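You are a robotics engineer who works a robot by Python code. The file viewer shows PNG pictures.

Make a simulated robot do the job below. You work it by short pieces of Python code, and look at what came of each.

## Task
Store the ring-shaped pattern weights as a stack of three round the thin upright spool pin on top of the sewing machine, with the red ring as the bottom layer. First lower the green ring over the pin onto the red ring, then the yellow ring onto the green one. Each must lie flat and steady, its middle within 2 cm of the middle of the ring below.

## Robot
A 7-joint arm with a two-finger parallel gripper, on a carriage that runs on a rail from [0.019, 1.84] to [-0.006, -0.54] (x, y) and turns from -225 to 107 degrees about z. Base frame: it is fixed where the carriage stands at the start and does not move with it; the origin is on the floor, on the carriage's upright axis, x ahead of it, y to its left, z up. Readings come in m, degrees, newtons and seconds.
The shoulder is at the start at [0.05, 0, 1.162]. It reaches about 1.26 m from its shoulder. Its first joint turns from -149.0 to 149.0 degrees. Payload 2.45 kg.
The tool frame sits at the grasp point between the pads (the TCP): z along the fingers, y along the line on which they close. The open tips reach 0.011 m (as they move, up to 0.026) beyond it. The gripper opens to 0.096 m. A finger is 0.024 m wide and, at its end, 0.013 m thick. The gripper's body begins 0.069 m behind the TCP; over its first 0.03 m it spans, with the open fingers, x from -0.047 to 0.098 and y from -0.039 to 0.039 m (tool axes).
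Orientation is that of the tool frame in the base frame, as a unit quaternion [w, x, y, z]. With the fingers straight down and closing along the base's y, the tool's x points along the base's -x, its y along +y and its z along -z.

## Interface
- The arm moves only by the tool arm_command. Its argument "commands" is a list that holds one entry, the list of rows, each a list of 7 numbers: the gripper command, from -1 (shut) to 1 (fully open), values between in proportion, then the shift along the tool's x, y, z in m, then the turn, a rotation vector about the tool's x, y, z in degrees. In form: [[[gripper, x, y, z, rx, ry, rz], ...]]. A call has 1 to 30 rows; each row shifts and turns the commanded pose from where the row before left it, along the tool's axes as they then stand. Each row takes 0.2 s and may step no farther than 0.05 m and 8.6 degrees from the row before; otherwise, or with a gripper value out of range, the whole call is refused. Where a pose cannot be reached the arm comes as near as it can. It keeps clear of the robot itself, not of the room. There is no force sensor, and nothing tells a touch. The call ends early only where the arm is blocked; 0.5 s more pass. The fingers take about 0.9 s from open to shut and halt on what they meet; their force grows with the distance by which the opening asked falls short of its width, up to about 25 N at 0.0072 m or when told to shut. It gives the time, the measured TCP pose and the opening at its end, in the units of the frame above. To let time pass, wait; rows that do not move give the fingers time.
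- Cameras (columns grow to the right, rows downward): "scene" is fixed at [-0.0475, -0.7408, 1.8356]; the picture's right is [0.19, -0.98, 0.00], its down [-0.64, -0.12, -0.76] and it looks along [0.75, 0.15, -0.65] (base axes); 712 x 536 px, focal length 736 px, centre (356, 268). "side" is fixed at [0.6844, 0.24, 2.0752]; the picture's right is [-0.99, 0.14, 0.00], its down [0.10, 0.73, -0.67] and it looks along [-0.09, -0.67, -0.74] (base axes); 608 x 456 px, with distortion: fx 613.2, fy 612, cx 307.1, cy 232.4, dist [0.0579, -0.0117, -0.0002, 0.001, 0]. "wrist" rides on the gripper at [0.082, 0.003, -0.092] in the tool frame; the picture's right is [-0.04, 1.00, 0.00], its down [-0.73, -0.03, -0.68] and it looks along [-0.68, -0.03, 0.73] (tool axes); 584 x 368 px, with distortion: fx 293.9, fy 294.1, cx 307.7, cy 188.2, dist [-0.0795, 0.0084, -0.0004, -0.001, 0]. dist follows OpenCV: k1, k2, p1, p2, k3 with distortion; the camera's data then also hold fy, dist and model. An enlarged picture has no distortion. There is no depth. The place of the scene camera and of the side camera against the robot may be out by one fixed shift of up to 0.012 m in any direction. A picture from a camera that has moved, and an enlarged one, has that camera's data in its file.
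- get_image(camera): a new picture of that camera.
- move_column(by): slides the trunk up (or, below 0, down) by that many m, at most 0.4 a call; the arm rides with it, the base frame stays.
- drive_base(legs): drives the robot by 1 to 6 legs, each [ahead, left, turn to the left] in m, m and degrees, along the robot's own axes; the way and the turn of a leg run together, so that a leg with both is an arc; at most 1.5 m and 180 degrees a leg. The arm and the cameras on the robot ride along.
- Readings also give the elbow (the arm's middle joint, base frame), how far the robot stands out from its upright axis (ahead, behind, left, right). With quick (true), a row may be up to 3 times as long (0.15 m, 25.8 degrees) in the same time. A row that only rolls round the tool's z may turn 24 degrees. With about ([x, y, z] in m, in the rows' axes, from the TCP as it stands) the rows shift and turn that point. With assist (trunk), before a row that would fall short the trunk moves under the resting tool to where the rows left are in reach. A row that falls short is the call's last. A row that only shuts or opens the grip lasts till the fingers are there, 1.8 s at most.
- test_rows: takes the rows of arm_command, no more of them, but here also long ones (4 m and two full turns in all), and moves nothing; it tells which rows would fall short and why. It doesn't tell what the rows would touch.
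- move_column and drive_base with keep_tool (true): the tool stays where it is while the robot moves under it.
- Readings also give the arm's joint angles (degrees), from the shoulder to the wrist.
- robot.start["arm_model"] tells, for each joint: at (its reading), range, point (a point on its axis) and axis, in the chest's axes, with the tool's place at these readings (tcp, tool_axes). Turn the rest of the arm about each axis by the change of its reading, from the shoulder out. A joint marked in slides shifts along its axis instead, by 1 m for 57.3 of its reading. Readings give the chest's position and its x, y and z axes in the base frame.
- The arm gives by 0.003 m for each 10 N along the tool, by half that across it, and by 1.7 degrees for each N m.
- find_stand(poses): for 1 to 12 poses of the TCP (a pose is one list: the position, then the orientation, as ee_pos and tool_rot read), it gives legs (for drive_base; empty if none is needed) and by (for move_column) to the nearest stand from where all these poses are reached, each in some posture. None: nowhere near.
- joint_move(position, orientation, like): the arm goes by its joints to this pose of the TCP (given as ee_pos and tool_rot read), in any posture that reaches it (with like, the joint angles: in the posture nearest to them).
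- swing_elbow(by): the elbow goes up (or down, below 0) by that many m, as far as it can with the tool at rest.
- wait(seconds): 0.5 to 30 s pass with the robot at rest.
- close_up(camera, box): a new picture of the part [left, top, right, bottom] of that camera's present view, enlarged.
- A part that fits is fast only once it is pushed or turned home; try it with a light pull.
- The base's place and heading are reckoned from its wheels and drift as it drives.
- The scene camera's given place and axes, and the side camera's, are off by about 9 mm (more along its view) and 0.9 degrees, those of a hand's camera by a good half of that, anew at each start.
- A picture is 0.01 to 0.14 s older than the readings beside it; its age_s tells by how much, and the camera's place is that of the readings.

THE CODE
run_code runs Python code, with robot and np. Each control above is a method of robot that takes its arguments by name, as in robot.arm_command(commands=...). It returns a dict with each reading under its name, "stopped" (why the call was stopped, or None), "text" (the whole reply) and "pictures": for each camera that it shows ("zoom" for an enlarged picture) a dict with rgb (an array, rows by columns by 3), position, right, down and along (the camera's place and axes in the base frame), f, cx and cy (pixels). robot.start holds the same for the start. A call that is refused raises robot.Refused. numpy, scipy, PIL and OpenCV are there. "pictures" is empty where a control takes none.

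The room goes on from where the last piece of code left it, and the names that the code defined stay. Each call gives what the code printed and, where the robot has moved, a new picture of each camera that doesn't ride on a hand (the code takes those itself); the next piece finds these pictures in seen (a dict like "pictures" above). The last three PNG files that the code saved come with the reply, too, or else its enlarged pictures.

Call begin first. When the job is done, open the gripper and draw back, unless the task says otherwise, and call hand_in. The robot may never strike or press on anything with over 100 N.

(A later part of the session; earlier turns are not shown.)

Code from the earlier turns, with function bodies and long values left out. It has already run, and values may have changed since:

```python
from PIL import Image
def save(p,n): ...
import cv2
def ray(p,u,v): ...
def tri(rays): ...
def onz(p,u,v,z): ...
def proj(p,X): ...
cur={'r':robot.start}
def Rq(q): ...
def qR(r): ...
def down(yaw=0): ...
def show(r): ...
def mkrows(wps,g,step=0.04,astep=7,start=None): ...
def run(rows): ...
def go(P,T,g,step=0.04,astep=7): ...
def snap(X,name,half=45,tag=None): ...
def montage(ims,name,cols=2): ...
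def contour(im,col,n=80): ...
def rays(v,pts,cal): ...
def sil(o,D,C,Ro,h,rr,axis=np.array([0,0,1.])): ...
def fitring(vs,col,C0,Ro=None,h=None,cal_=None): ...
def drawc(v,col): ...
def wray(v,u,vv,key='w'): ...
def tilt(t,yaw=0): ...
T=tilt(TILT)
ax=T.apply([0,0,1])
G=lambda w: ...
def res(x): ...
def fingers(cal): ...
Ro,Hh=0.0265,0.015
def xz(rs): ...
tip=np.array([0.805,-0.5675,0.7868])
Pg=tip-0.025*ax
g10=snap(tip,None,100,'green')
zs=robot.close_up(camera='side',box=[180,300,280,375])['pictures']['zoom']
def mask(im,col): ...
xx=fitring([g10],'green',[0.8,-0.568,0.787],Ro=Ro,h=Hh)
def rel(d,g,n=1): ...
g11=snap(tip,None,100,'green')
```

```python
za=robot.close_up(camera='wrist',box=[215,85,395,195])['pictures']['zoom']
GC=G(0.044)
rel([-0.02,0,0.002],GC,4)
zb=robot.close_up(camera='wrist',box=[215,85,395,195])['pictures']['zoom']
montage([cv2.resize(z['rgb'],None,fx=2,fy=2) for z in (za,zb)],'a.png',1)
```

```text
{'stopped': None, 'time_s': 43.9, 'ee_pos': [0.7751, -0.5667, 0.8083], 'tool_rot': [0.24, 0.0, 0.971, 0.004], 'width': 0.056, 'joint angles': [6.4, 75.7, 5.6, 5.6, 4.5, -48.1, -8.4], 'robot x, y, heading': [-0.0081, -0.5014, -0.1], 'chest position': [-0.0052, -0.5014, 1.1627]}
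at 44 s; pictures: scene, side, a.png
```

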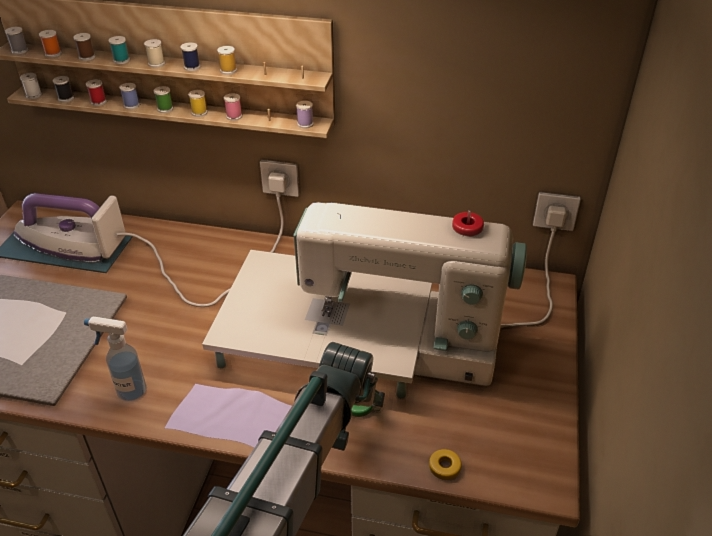

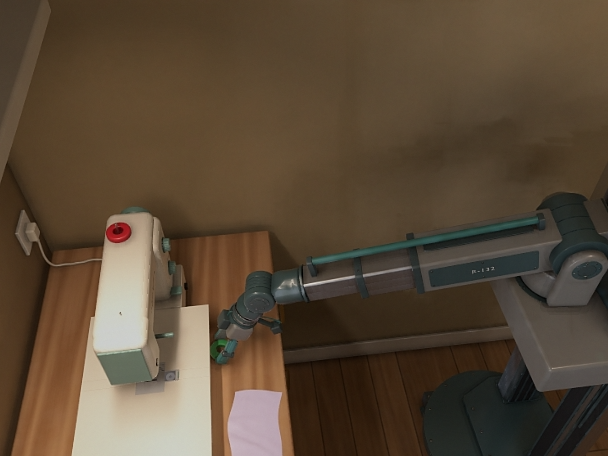

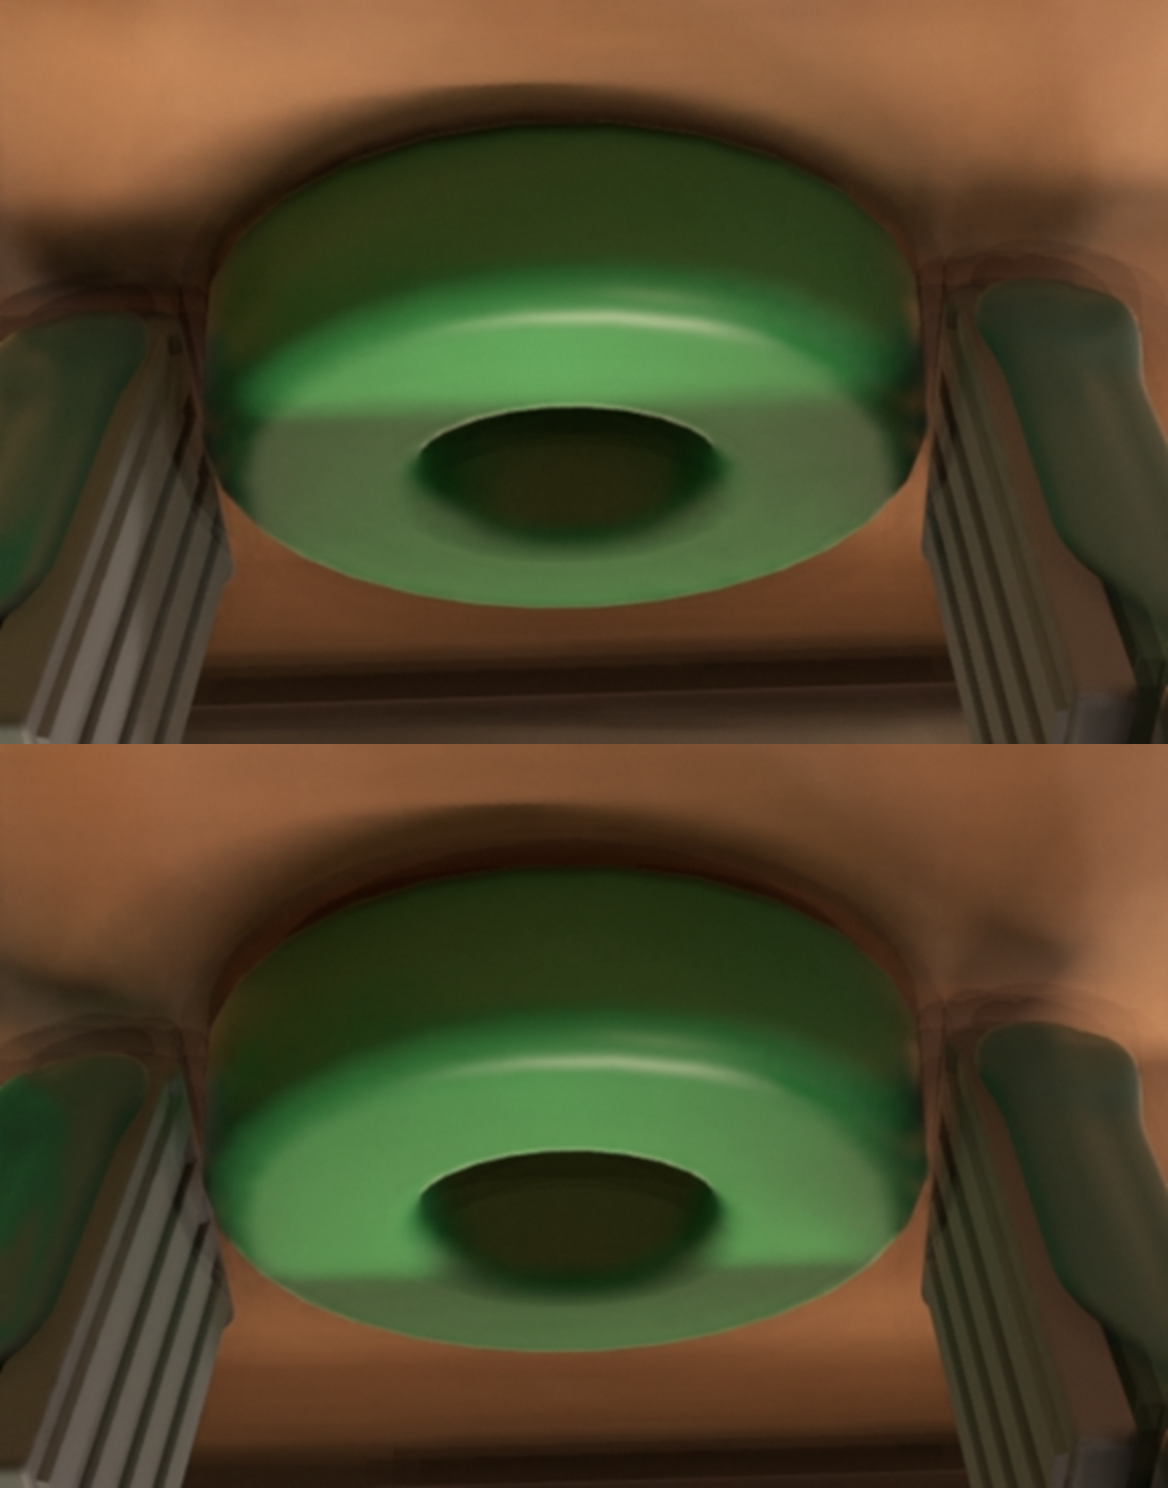

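```python
rel([-0.055,0,0.0],GC,6)
go([cur['r']['ee_pos'][0],cur['r']['ee_pos'][1],0.8078],T,GC)
run([[G(0.062),0,0,0,0,0,0],[G(0.076),0,0,0,0,0,0]])
rel(-0.06*ax,G(0.076),3)
GR=np.array([0.727,-0.567,0.786])
go([0.70,-0.567,0.87],down(),G(0.076)); h1=snap(GR,None,60,'green')
go([0.727,-0.567,0.835],down(),G(0.076)); h2=snap(GR,None,75,'green')
def mask(im,col):
    im=cv2.GaussianBlur(im,(5,5),0)
    h=cv2.cvtColor(im,cv2.COLOR_RGB2HSV).astype(int);H,S_,V=h[...,0],h[...,1],h[...,2]
    if col=='red': m=((H<5)|(H>170))&(S_>150)&(V>40)
    if col=='green': m=(H>22)&(H<90)&(S_>70)&(V>15)
    if col=='yellow': m=(H>=14)&(H<32)&(S_>185)&(V>40)
    return m.astype(np.uint8)
for v in (h1,h2): fitring([v],'green',GR,Ro=Ro,h=Hh)
montage([h1['w']['rgb'],drawc(h1,'green'),h2['w']['rgb'],drawc(h2,'green')],'a.png')
```

```text
{'stopped': None, 'time_s': 45.5, 'ee_pos': [0.7216, -0.5683, 0.8081], 'tool_rot': [0.24, 0.0, 0.971, 0.004], 'width': 0.056, 'joint angles': [7.0, 74.4, 4.0, 4.0, 5.0, -46.8, -9.4], 'robot x, y, heading': [-0.0081, -0.5014, -0.1], 'chest position': [-0.0052, -0.5014, 1.1627]}
{'stopped': None, 'time_s': 46.1, 'ee_pos': [0.7201, -0.5673, 0.8079], 'tool_rot': [0.245, 0.003, 0.969, 0.0], 'width': 0.056, 'joint angles': [6.7, 74.2, 4.0, 4.0, 4.2, -46.0, -8.3], 'robot x, y, heading': [-0.0081, -0.5014, -0.1], 'chest position': [-0.0051, -0.5014, 1.1627]}
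{'stopped': None, 'time_s': 47.3, 'ee_pos': [0.7203, -0.5677, 0.8083], 'tool_rot': [0.245, 0.003, 0.969, 0.0], 'width': 0.0757, 'joint angles': [6.8, 74.2, 4.0, 4.0, 4.2, -46.0, -8.3], 'robot x, y, heading': [-0.0081, -0.5014, -0.1], 'chest position': [-0.0052, -0.5014, 1.1627]}
{'stopped': None, 'time_s': 48.4, 'ee_pos': [0.6903, -0.5664, 0.8612], 'tool_rot': [0.245, 0.003, 0.969, 0.0], 'width': 0.0757, 'joint angles': [7.0, 78.7, 2.8, 2.8, 4.1, -50.5, -8.3], 'robot x, y, heading': [-0.0081, -0.5014, -0.1], 'chest position': [-0.0052, -0.5014, 1.1627]}
{'stopped': None, 'time_s': 50.0, 'ee_pos': [0.7016, -0.5689, 0.8708], 'tool_rot': [-0.002, -0.001, 1.0, -0.003], 'width': 0.0757, 'joint angles': [5.9, 83.5, 5.9, 5.9, -0.5, -83.7, -5.7], 'robot x, y, heading': [-0.0081, -0.5014, -0.1], 'chest position': [-0.0052, -0.5014, 1.1627]}
{'stopped': None, 'time_s': 51.0, 'ee_pos': [0.7266, -0.5664, 0.8341], 'tool_rot': [0.002, -0.001, 1.0, 0.001], 'width': 0.0756, 'joint angles': [5.6, 80.8, 6.7, 6.7, 0.2, -80.6, -5.6], 'robot x, y, heading': [-0.0081, -0.5014, -0.1], 'chest position': [-0.0053, -0.5014, 1.1627]}
green [ 0.7264 -0.5683  0.7855  0.027   0.016 ] rms mm 0.09
green [ 0.7271 -0.5677  0.7862  0.027   0.016 ] rms mm 0.09
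at 51 s; pictures: scene, side, a.png
```

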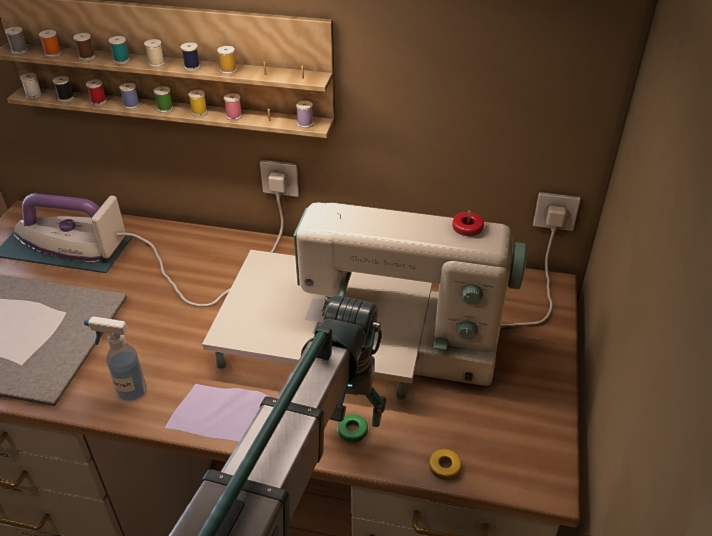

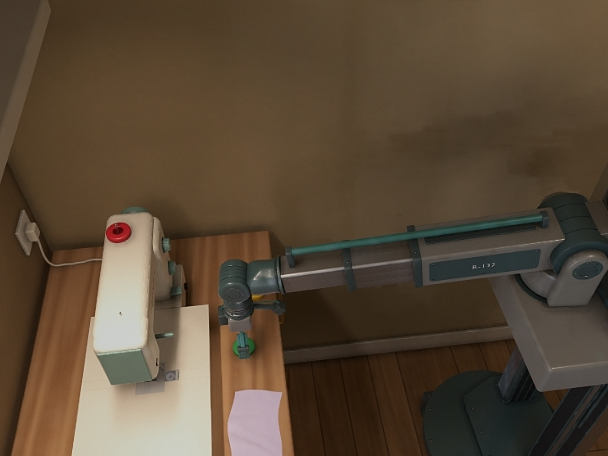

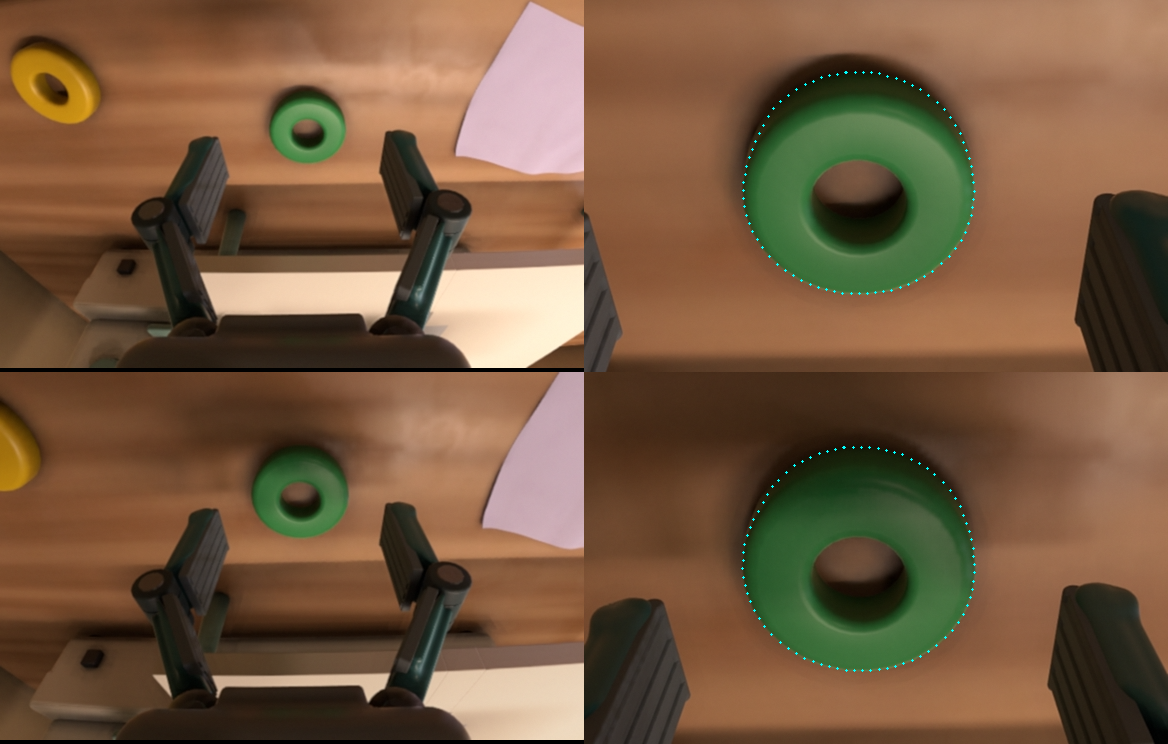

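```python
go([0.7275,-0.5678,0.812],down(),G(0.076),step=0.012)
go([0.7275,-0.5678,0.8045],down(),G(0.076),step=0.005)
h3=snap(GR,None,90,'green'); fitring([h3],'green',GR,Ro=Ro,h=Hh)
run([[G(0.062),0,0,0,0,0,0],[GC,0,0,0,0,0,0],[GC,0,0,0,0,0,0]])
za=robot.close_up(camera='wrist',box=[205,85,405,215])['pictures']['zoom']
zs=robot.close_up(camera='side',box=[195,300,295,375])['pictures']['zoom']
montage([h3['z']['rgb'],za['rgb'],zs['rgb']],'a.png')
```

```text
{'stopped': None, 'time_s': 51.8, 'ee_pos': [0.7268, -0.5676, 0.8129], 'tool_rot': [0.002, -0.001, 1.0, 0.002], 'width': 0.0756, 'joint angles': [5.8, 79.0, 6.8, 6.8, 0.2, -78.8, -5.8], 'robot x, y, heading': [-0.0081, -0.5014, -0.1], 'chest position': [-0.0052, -0.5014, 1.1627]}
{'stopped': None, 'time_s': 52.7, 'ee_pos': [0.7285, -0.5677, 0.8055], 'tool_rot': [-0.003, 0.004, 1.0, 0.0], 'width': 0.0756, 'joint angles': [5.8, 78.4, 6.9, 6.9, 0.0, -78.7, -5.2], 'robot x, y, heading': [-0.0081, -0.5014, -0.1], 'chest position': [-0.0052, -0.5014, 1.1627]}
green [ 0.7281 -0.5681  0.7852  0.027   0.016 ] rms mm 0.1
{'stopped': None, 'time_s': 54.1, 'ee_pos': [0.7285, -0.5678, 0.8054], 'tool_rot': [-0.003, 0.004, 1.0, 0.001], 'width': 0.0559, 'joint angles': [5.8, 78.4, 6.9, 6.9, 0.1, -78.7, -5.2], 'robot x, y, heading': [-0.0081, -0.5014, -0.1], 'chest position': [-0.0052, -0.5014, 1.1627]}
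at 54 s; pictures: scene, side, a.png
```

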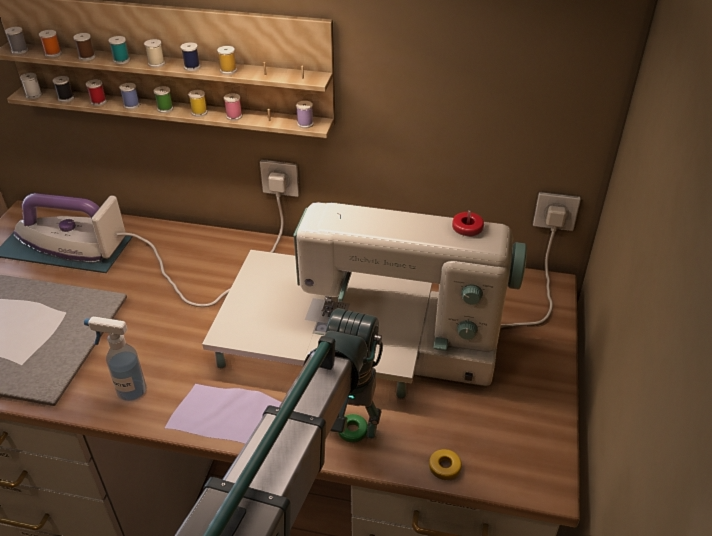

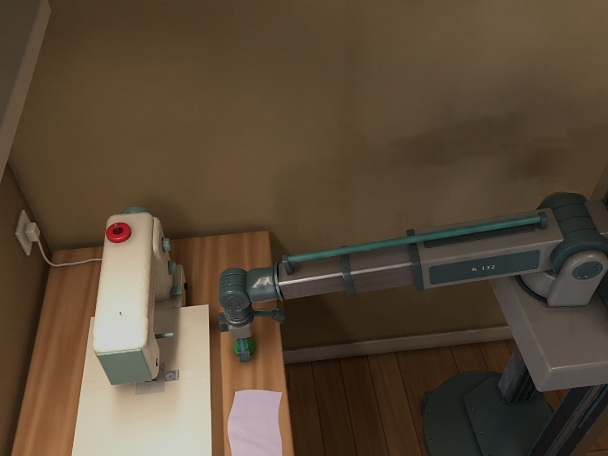

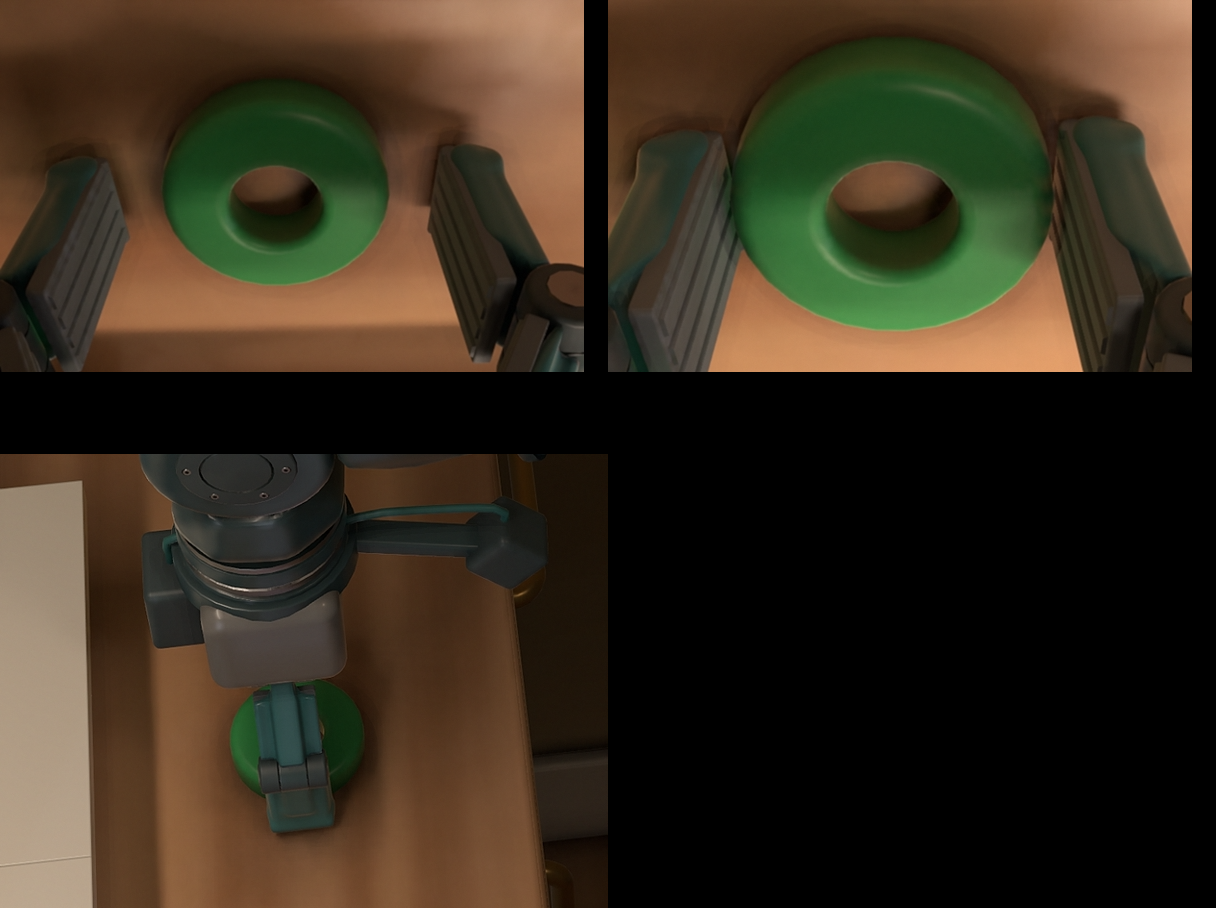

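```python
h4=snap(GR,None,75,'green'); xa=fitring([h4],'green',GR,Ro=Ro,h=Hh); print('in tool',h4['Q'].inv().apply(xa[:3]-h4['p']))
go([0.7275,-0.5678,0.835],down(),GC,step=0.01)
h5=snap(GR+[0,0,0.03],None,75,'green'); xa=fitring([h5],'green',GR+[0,0,.03],Ro=Ro,h=Hh); print('in tool',h5['Q'].inv().apply(xa[:3]-h5['p']))
zs=robot.close_up(camera='scene',box=[300,370,420,460])['pictures']['zoom']
montage([drawc(h4,'green'),drawc(h5,'green'),zs['rgb']],'a.png')
```

```text
green [ 0.7278 -0.5684  0.7856  0.027   0.016 ] rms mm 0.11
in tool [ 0.00056603 -0.00068382  0.01982269]
{'stopped': None, 'time_s': 55.2, 'ee_pos': [0.7282, -0.5663, 0.8344], 'tool_rot': [-0.002, -0.001, 1.0, -0.004], 'width': 0.0559, 'joint angles': [5.6, 80.8, 6.8, 6.8, -0.4, -80.9, -5.5], 'robot x, y, heading': [-0.0081, -0.5014, -0.1], 'chest position': [-0.0051, -0.5014, 1.1627]}
green [ 0.7269 -0.5674  0.816   0.027   0.016 ] rms mm 0.13
in tool [ 0.00123456 -0.00096966  0.01839304]
at 55 s; pictures: scene, side, a.png
```

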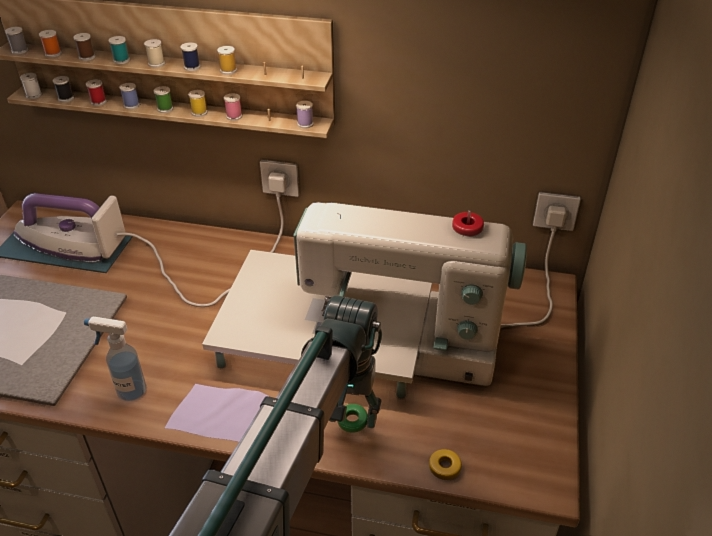

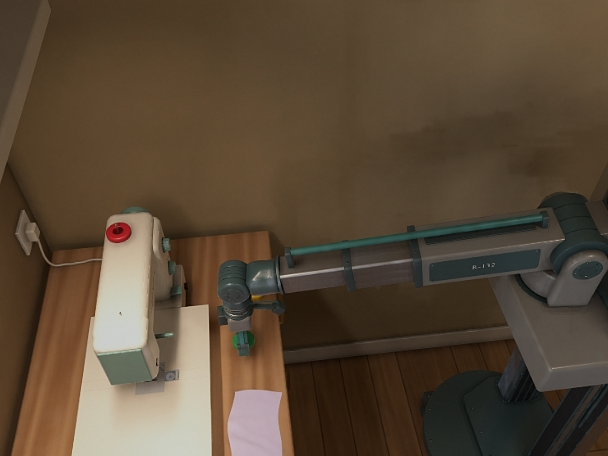

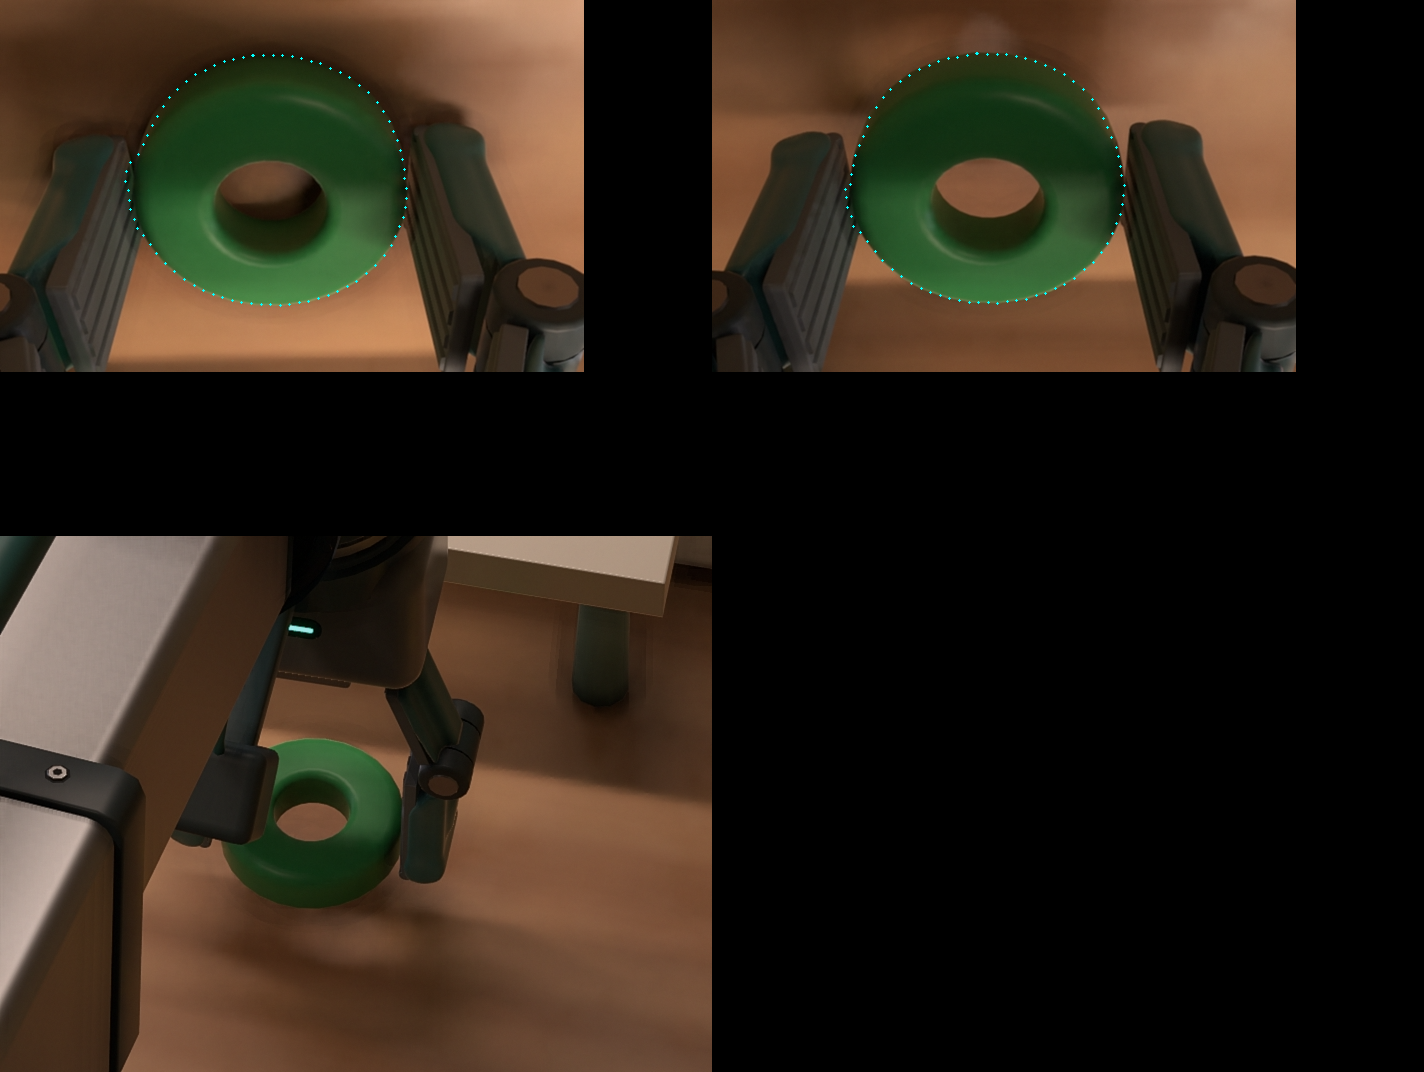

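```python
run(mkrows([([0.7275,-0.60,1.16],down()),([0.80,-0.70,1.17],down()),([0.974,-0.7203,1.19],down())],GC,step=0.025))
RED=np.array([0.974,-0.7204,1.0725])
k1=snap(RED,None,55,'red'); 
k1g=snap(k1['p']+[0,0,-0.019],None,75,'green'); xa=fitring([k1g],'green',k1['p']+[0,0,-0.019],Ro=Ro,h=Hh); print('in tool',k1g['Q'].inv().apply(xa[:3]-k1g['p']))
fitring([k1],'red',RED,Ro=Ro,h=Hh)
im=drawc(k1,'red')
montage([k1['w']['rgb'],im,drawc(k1g,'green')],'a.png')
```

```text
{'stopped': None, 'time_s': 61.1, 'ee_pos': [0.9697, -0.7213, 1.1901], 'tool_rot': [0.004, -0.001, 1.0, 0.002], 'width': 0.0559, 'joint angles': [13.6, 104.4, 15.0, 15.0, 0.3, -104.1, -13.5], 'robot x, y, heading': [-0.0081, -0.5014, -0.1], 'chest position': [-0.0053, -0.5014, 1.1627]}
green [ 0.9711 -0.7209  1.1717  0.027   0.016 ] rms mm 0.17
in tool [-0.00128739  0.00036852  0.01844476]
red [ 0.9741 -0.7192  1.0728  0.027   0.016 ] rms mm 0.33
at 61 s; pictures: scene, side, a.png
```

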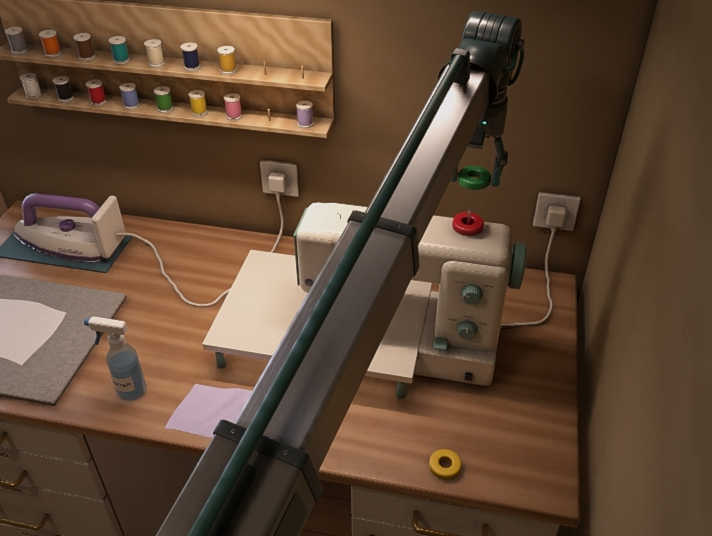

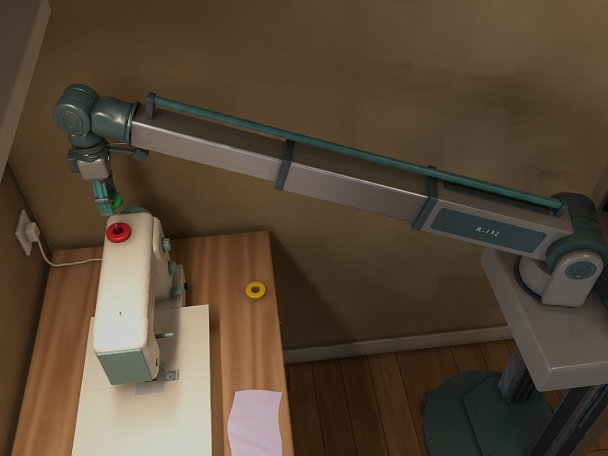

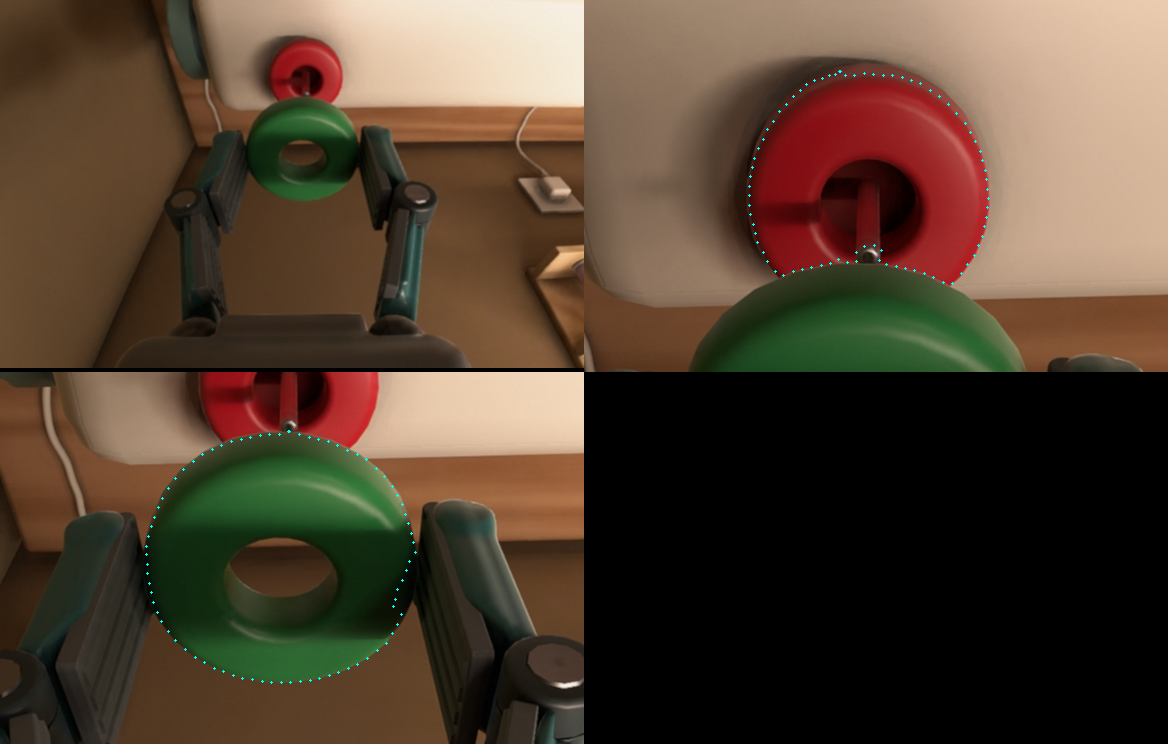

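```python
def goc(P,T,g,step=0.01,tol=0.0012,n=2):
    go(P,T,g,step)
    for i in range(n):
        if np.linalg.norm(np.array(cur['r']['ee_pos'])-P)<tol: break
        go(P,T,g,step)
def looks(col,name='a.png'):
    p=np.array(cur['r']['ee_pos'])
    v=snap(p+[0,0,-0.025],None,80,col)
    a=robot.close_up(camera='scene',box=[420,170,540,260])['pictures']['zoom']
    b=robot.close_up(camera='side',box=[70,185,170,260])['pictures']['zoom']
    montage([v['z']['rgb'],v['w']['rgb'],a['rgb'],b['rgb']],name); return v
goc([0.9738,-0.720,1.135],down(),GC)
v=looks('green'); xa=fitring([v],'green',v['p']+[0,0,-0.019],Ro=Ro,h=Hh)
```

```text
{'stopped': None, 'time_s': 62.7, 'ee_pos': [0.9751, -0.7195, 1.1349], 'tool_rot': [-0.002, -0.001, 1.0, 0.001], 'width': 0.0559, 'joint angles': [13.5, 101.2, 14.8, 14.8, 0.1, -101.4, -13.4], 'robot x, y, heading': [-0.0081, -0.5014, -0.1], 'chest position': [-0.0051, -0.5015, 1.1627]}
{'stopped': None, 'time_s': 63.1, 'ee_pos': [0.9755, -0.7204, 1.1349], 'tool_rot': [-0.001, -0.001, 1.0, -0.003], 'width': 0.0559, 'joint angles': [13.4, 101.2, 14.7, 14.7, -0.3, -101.3, -13.4], 'robot x, y, heading': [-0.0081, -0.5014, -0.1], 'chest position': [-0.0052, -0.5014, 1.1627]}
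{'stopped': None, 'time_s': 64.0, 'ee_pos': [0.9716, -0.7198, 1.1352], 'tool_rot': [0.002, 0.002, 1.0, 0.001], 'width': 0.0559, 'joint angles': [13.6, 101.3, 14.6, 14.6, 0.1, -101.1, -13.1], 'robot x, y, heading': [-0.0081, -0.5014, -0.1], 'chest position': [-0.0051, -0.5014, 1.1627]}
green [ 0.9718 -0.7209  1.1168  0.027   0.016 ] rms mm 0.19
at 64 s; pictures: scene, side, a.png
```

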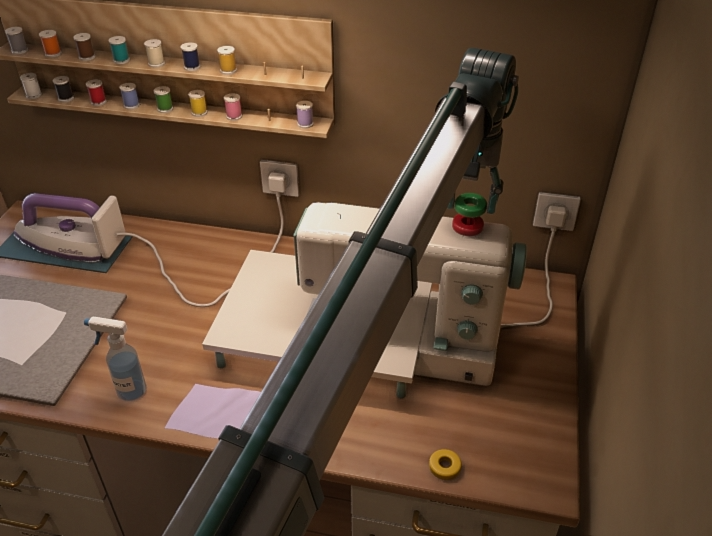

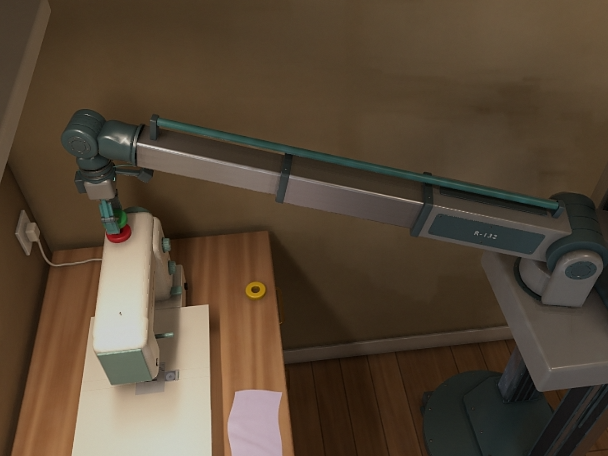

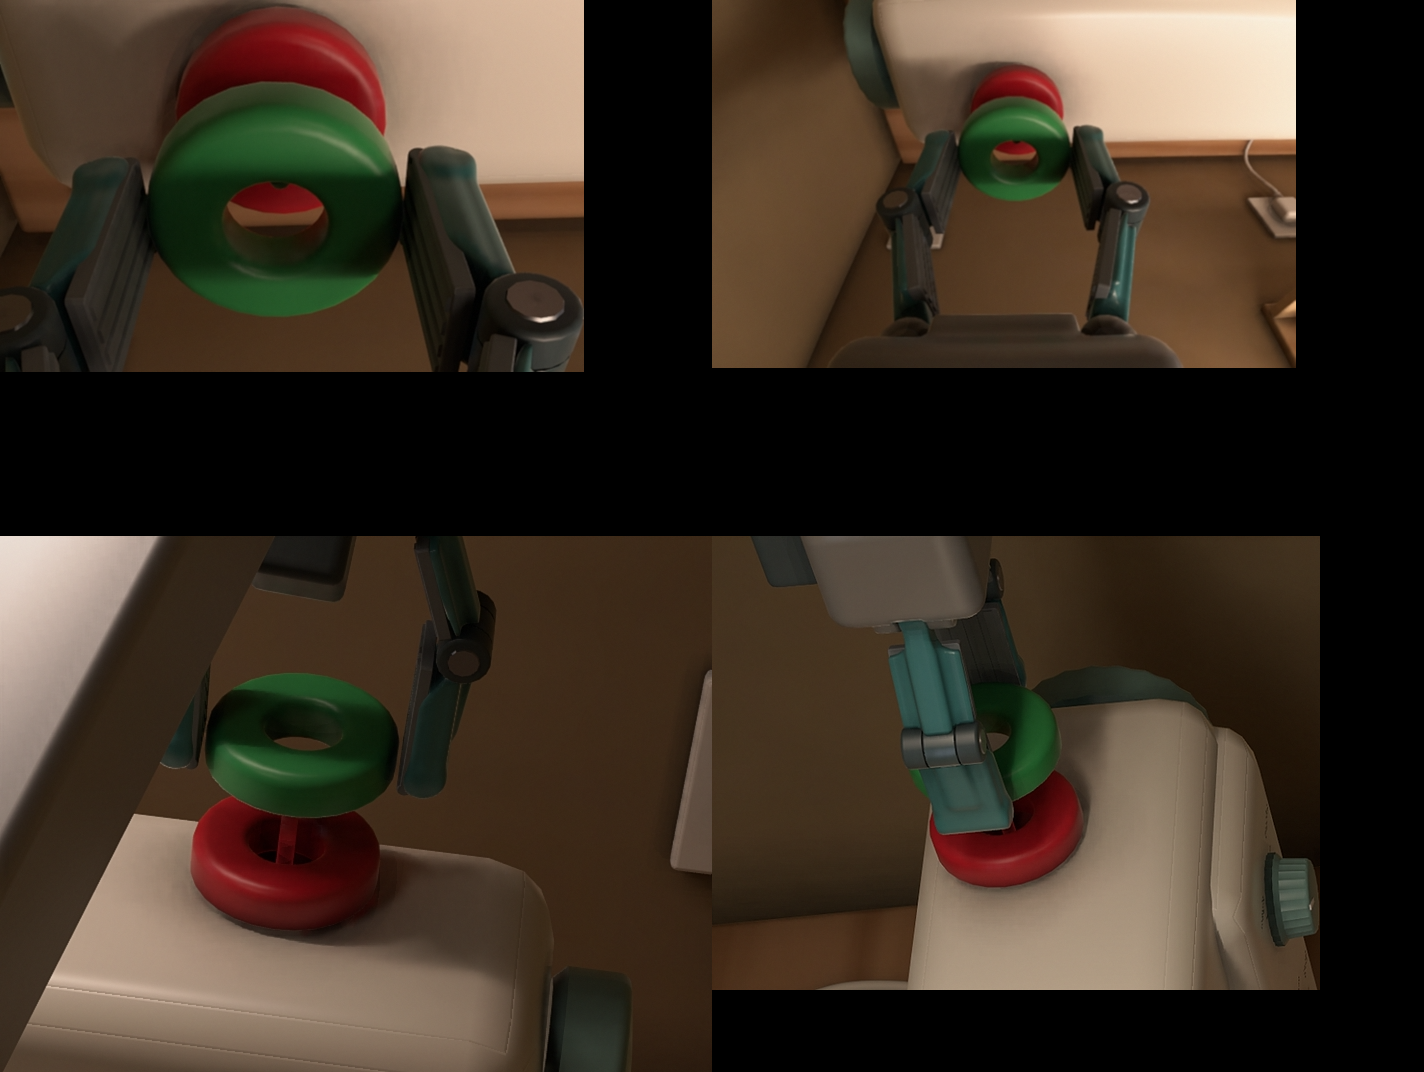

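```python
go([0.9735,-0.720,1.122],down(),GC,step=0.004)
go([0.9738,-0.720,1.112],down(),GC,step=0.003)
v=looks('green'); xa=fitring([v],'green',v['p']+[0,0,-0.019],Ro=Ro,h=Hh)
```

```text
{'stopped': None, 'time_s': 65.1, 'ee_pos': [0.9739, -0.7204, 1.1237], 'tool_rot': [0.002, 0.002, 1.0, 0.001], 'width': 0.0559, 'joint angles': [13.5, 100.5, 14.6, 14.6, 0.1, -100.3, -13.0], 'robot x, y, heading': [-0.0081, -0.5014, -0.1], 'chest position': [-0.005, -0.5015, 1.1627]}
{'stopped': None, 'time_s': 66.3, 'ee_pos': [0.9744, -0.7205, 1.1112], 'tool_rot': [-0.003, -0.002, 1.0, 0.0], 'width': 0.0559, 'joint angles': [13.5, 99.8, 14.6, 14.6, -0.1, -100.1, -13.5], 'robot x, y, heading': [-0.0081, -0.5014, -0.1], 'chest position': [-0.0051, -0.5015, 1.1627]}
green [ 0.9744 -0.7212  1.0925  0.027   0.016 ] rms mm 0.18
at 66 s; pictures: scene, side, a.png
```

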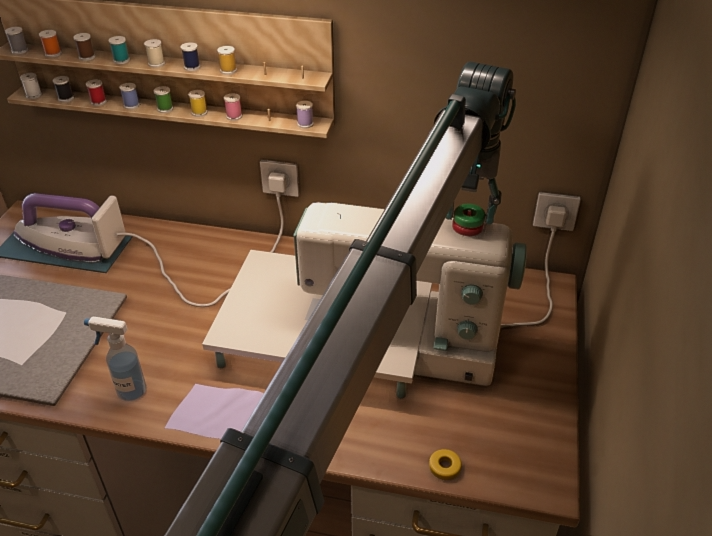

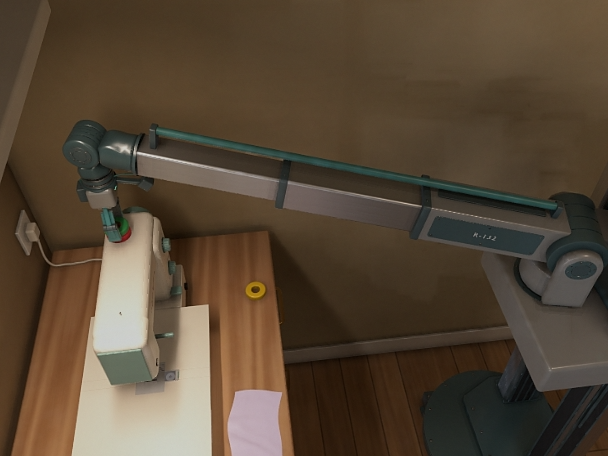

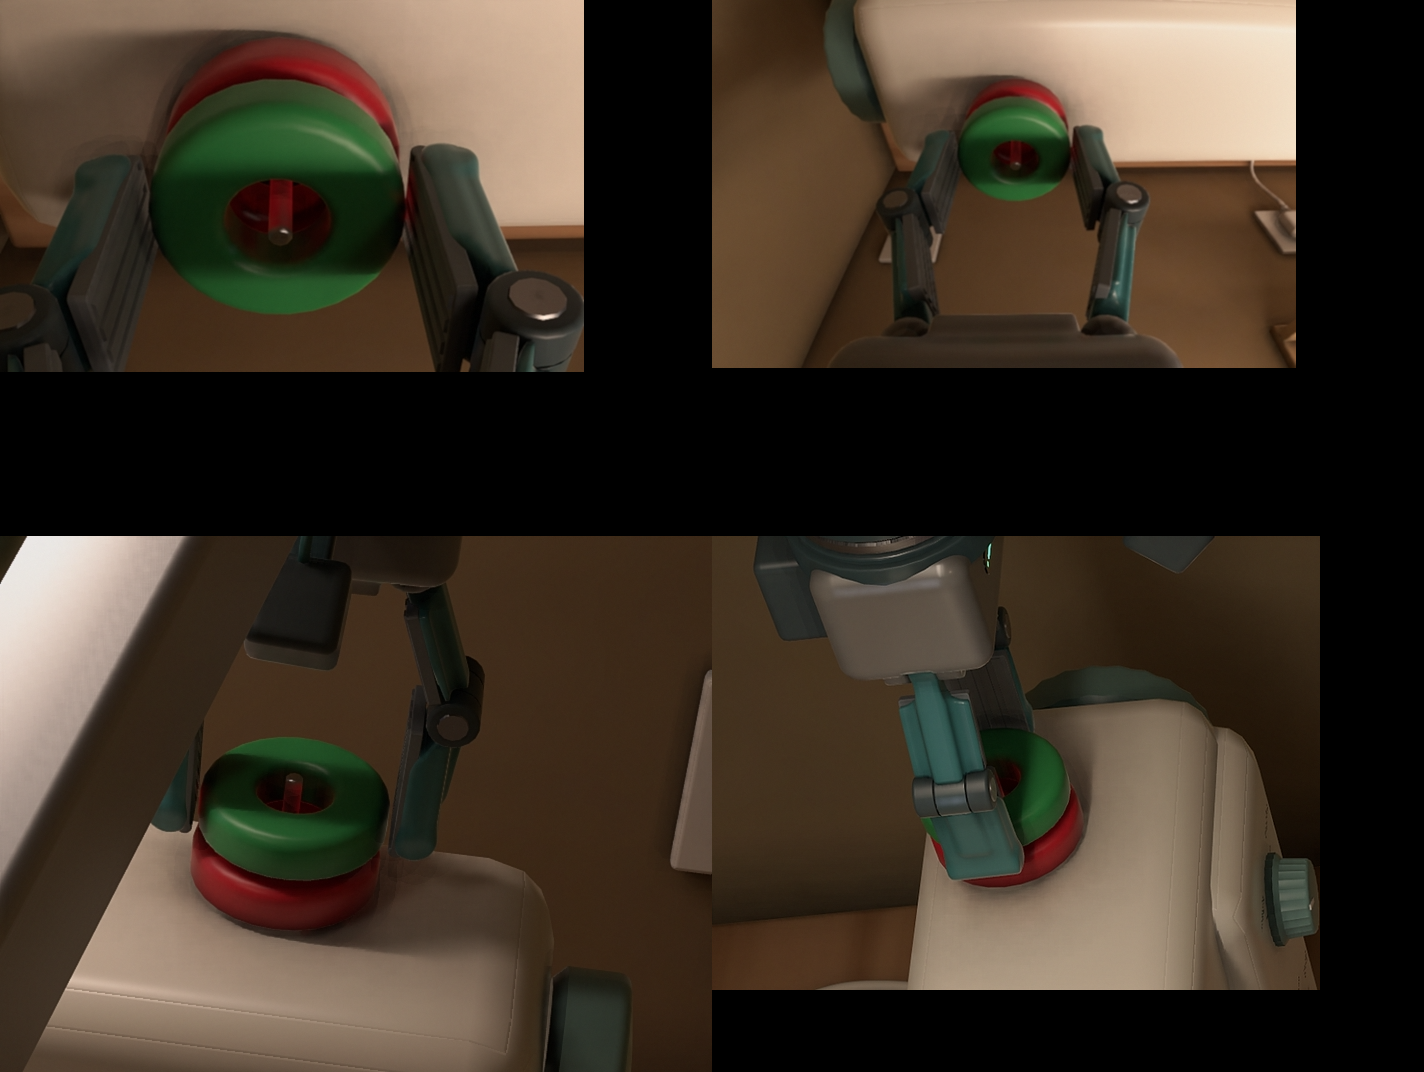

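```python
rel([0,0.0005,-0.0045],GC,3)
v=looks('green'); xa=fitring([v],'green',v['p']+[0,0,-0.019],Ro=Ro,h=Hh)
```

```text
{'stopped': None, 'time_s': 67.1, 'ee_pos': [0.9744, -0.72, 1.1075], 'tool_rot': [-0.003, -0.002, 1.0, 0.0], 'width': 0.0559, 'joint angles': [13.4, 99.6, 14.6, 14.6, -0.1, -99.9, -13.5], 'robot x, y, heading': [-0.0081, -0.5014, -0.1], 'chest position': [-0.0053, -0.5015, 1.1628]}
green [ 0.9748 -0.7207  1.0892  0.027   0.016 ] rms mm 0.16
at 67 s; pictures: scene, side, a.png
```

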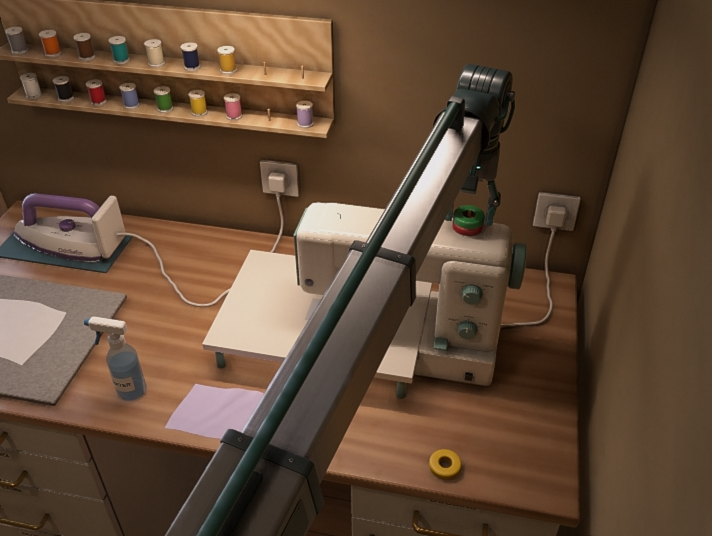

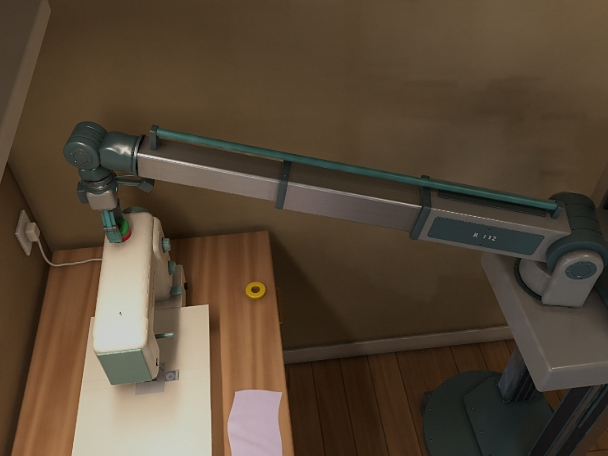

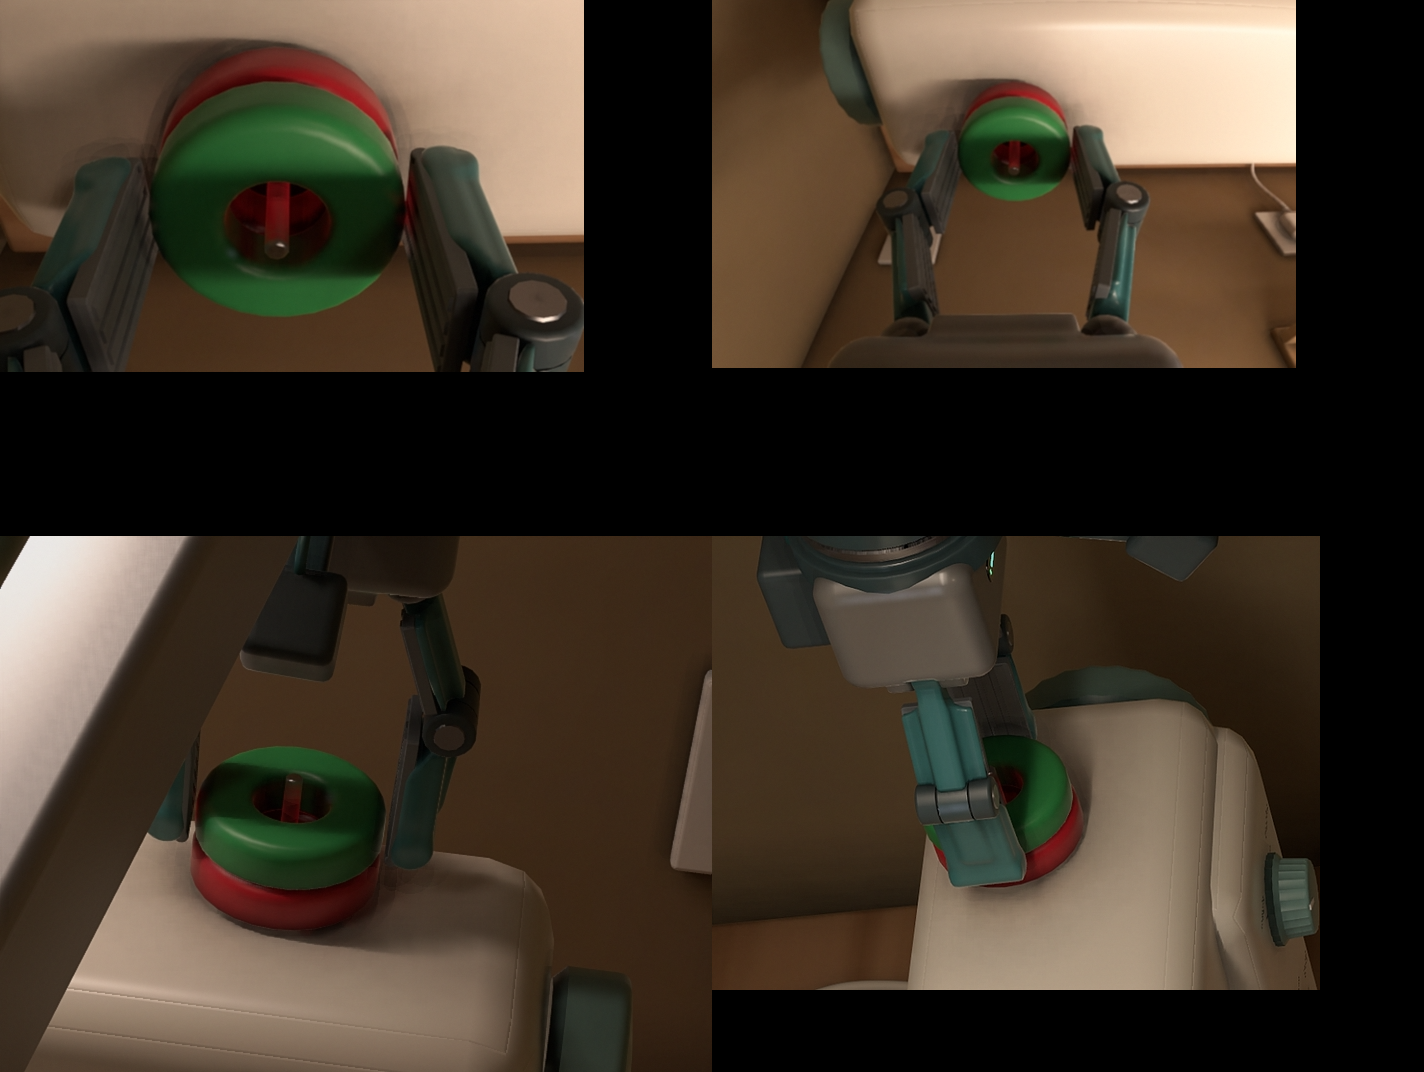

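```python
rel([0,0,-0.001],GC,1)
run([[G(0.062),0,0,0,0,0,0],[G(0.08),0,0,0,0,0,0]])
go([0.974,-0.720,1.16],down(),G(0.08),step=0.015)
GRS=np.array([0.974,-0.7204,1.088])
m1=snap(GRS,None,60,'green'); fitring([m1],'green',GRS,Ro=Ro,h=Hh)
a=robot.close_up(camera='scene',box=[420,170,540,260])['pictures']['zoom']
b=robot.close_up(camera='side',box=[70,185,170,260])['pictures']['zoom']
montage([drawc(m1,'green'),m1['w']['rgb'],a['rgb'],b['rgb']],'a.png')
```

```text
{'stopped': None, 'time_s': 67.4, 'ee_pos': [0.9744, -0.72, 1.1075], 'tool_rot': [-0.003, -0.002, 1.0, 0.0], 'width': 0.0559, 'joint angles': [13.4, 99.6, 14.6, 14.6, 0.0, -99.9, -13.5], 'robot x, y, heading': [-0.0081, -0.5014, -0.1], 'chest position': [-0.0054, -0.5014, 1.1628]}
{'stopped': None, 'time_s': 68.8, 'ee_pos': [0.974, -0.7201, 1.1051], 'tool_rot': [-0.003, -0.002, 1.0, 0.001], 'width': 0.0795, 'joint angles': [13.4, 99.4, 14.6, 14.6, 0.0, -99.7, -13.5], 'robot x, y, heading': [-0.0081, -0.5014, -0.1], 'chest position': [-0.0052, -0.5014, 1.1627]}
{'stopped': None, 'time_s': 70.1, 'ee_pos': [0.9753, -0.7199, 1.1612], 'tool_rot': [-0.001, -0.002, 1.0, -0.004], 'width': 0.0795, 'joint angles': [13.3, 102.6, 14.9, 14.9, -0.4, -102.7, -13.5], 'robot x, y, heading': [-0.0081, -0.5014, -0.1], 'chest position': [-0.0052, -0.5014, 1.1627]}
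green [ 0.9735 -0.7185  1.0906  0.027   0.016 ] rms mm 0.07
at 70 s; pictures: scene, side, a.png
```

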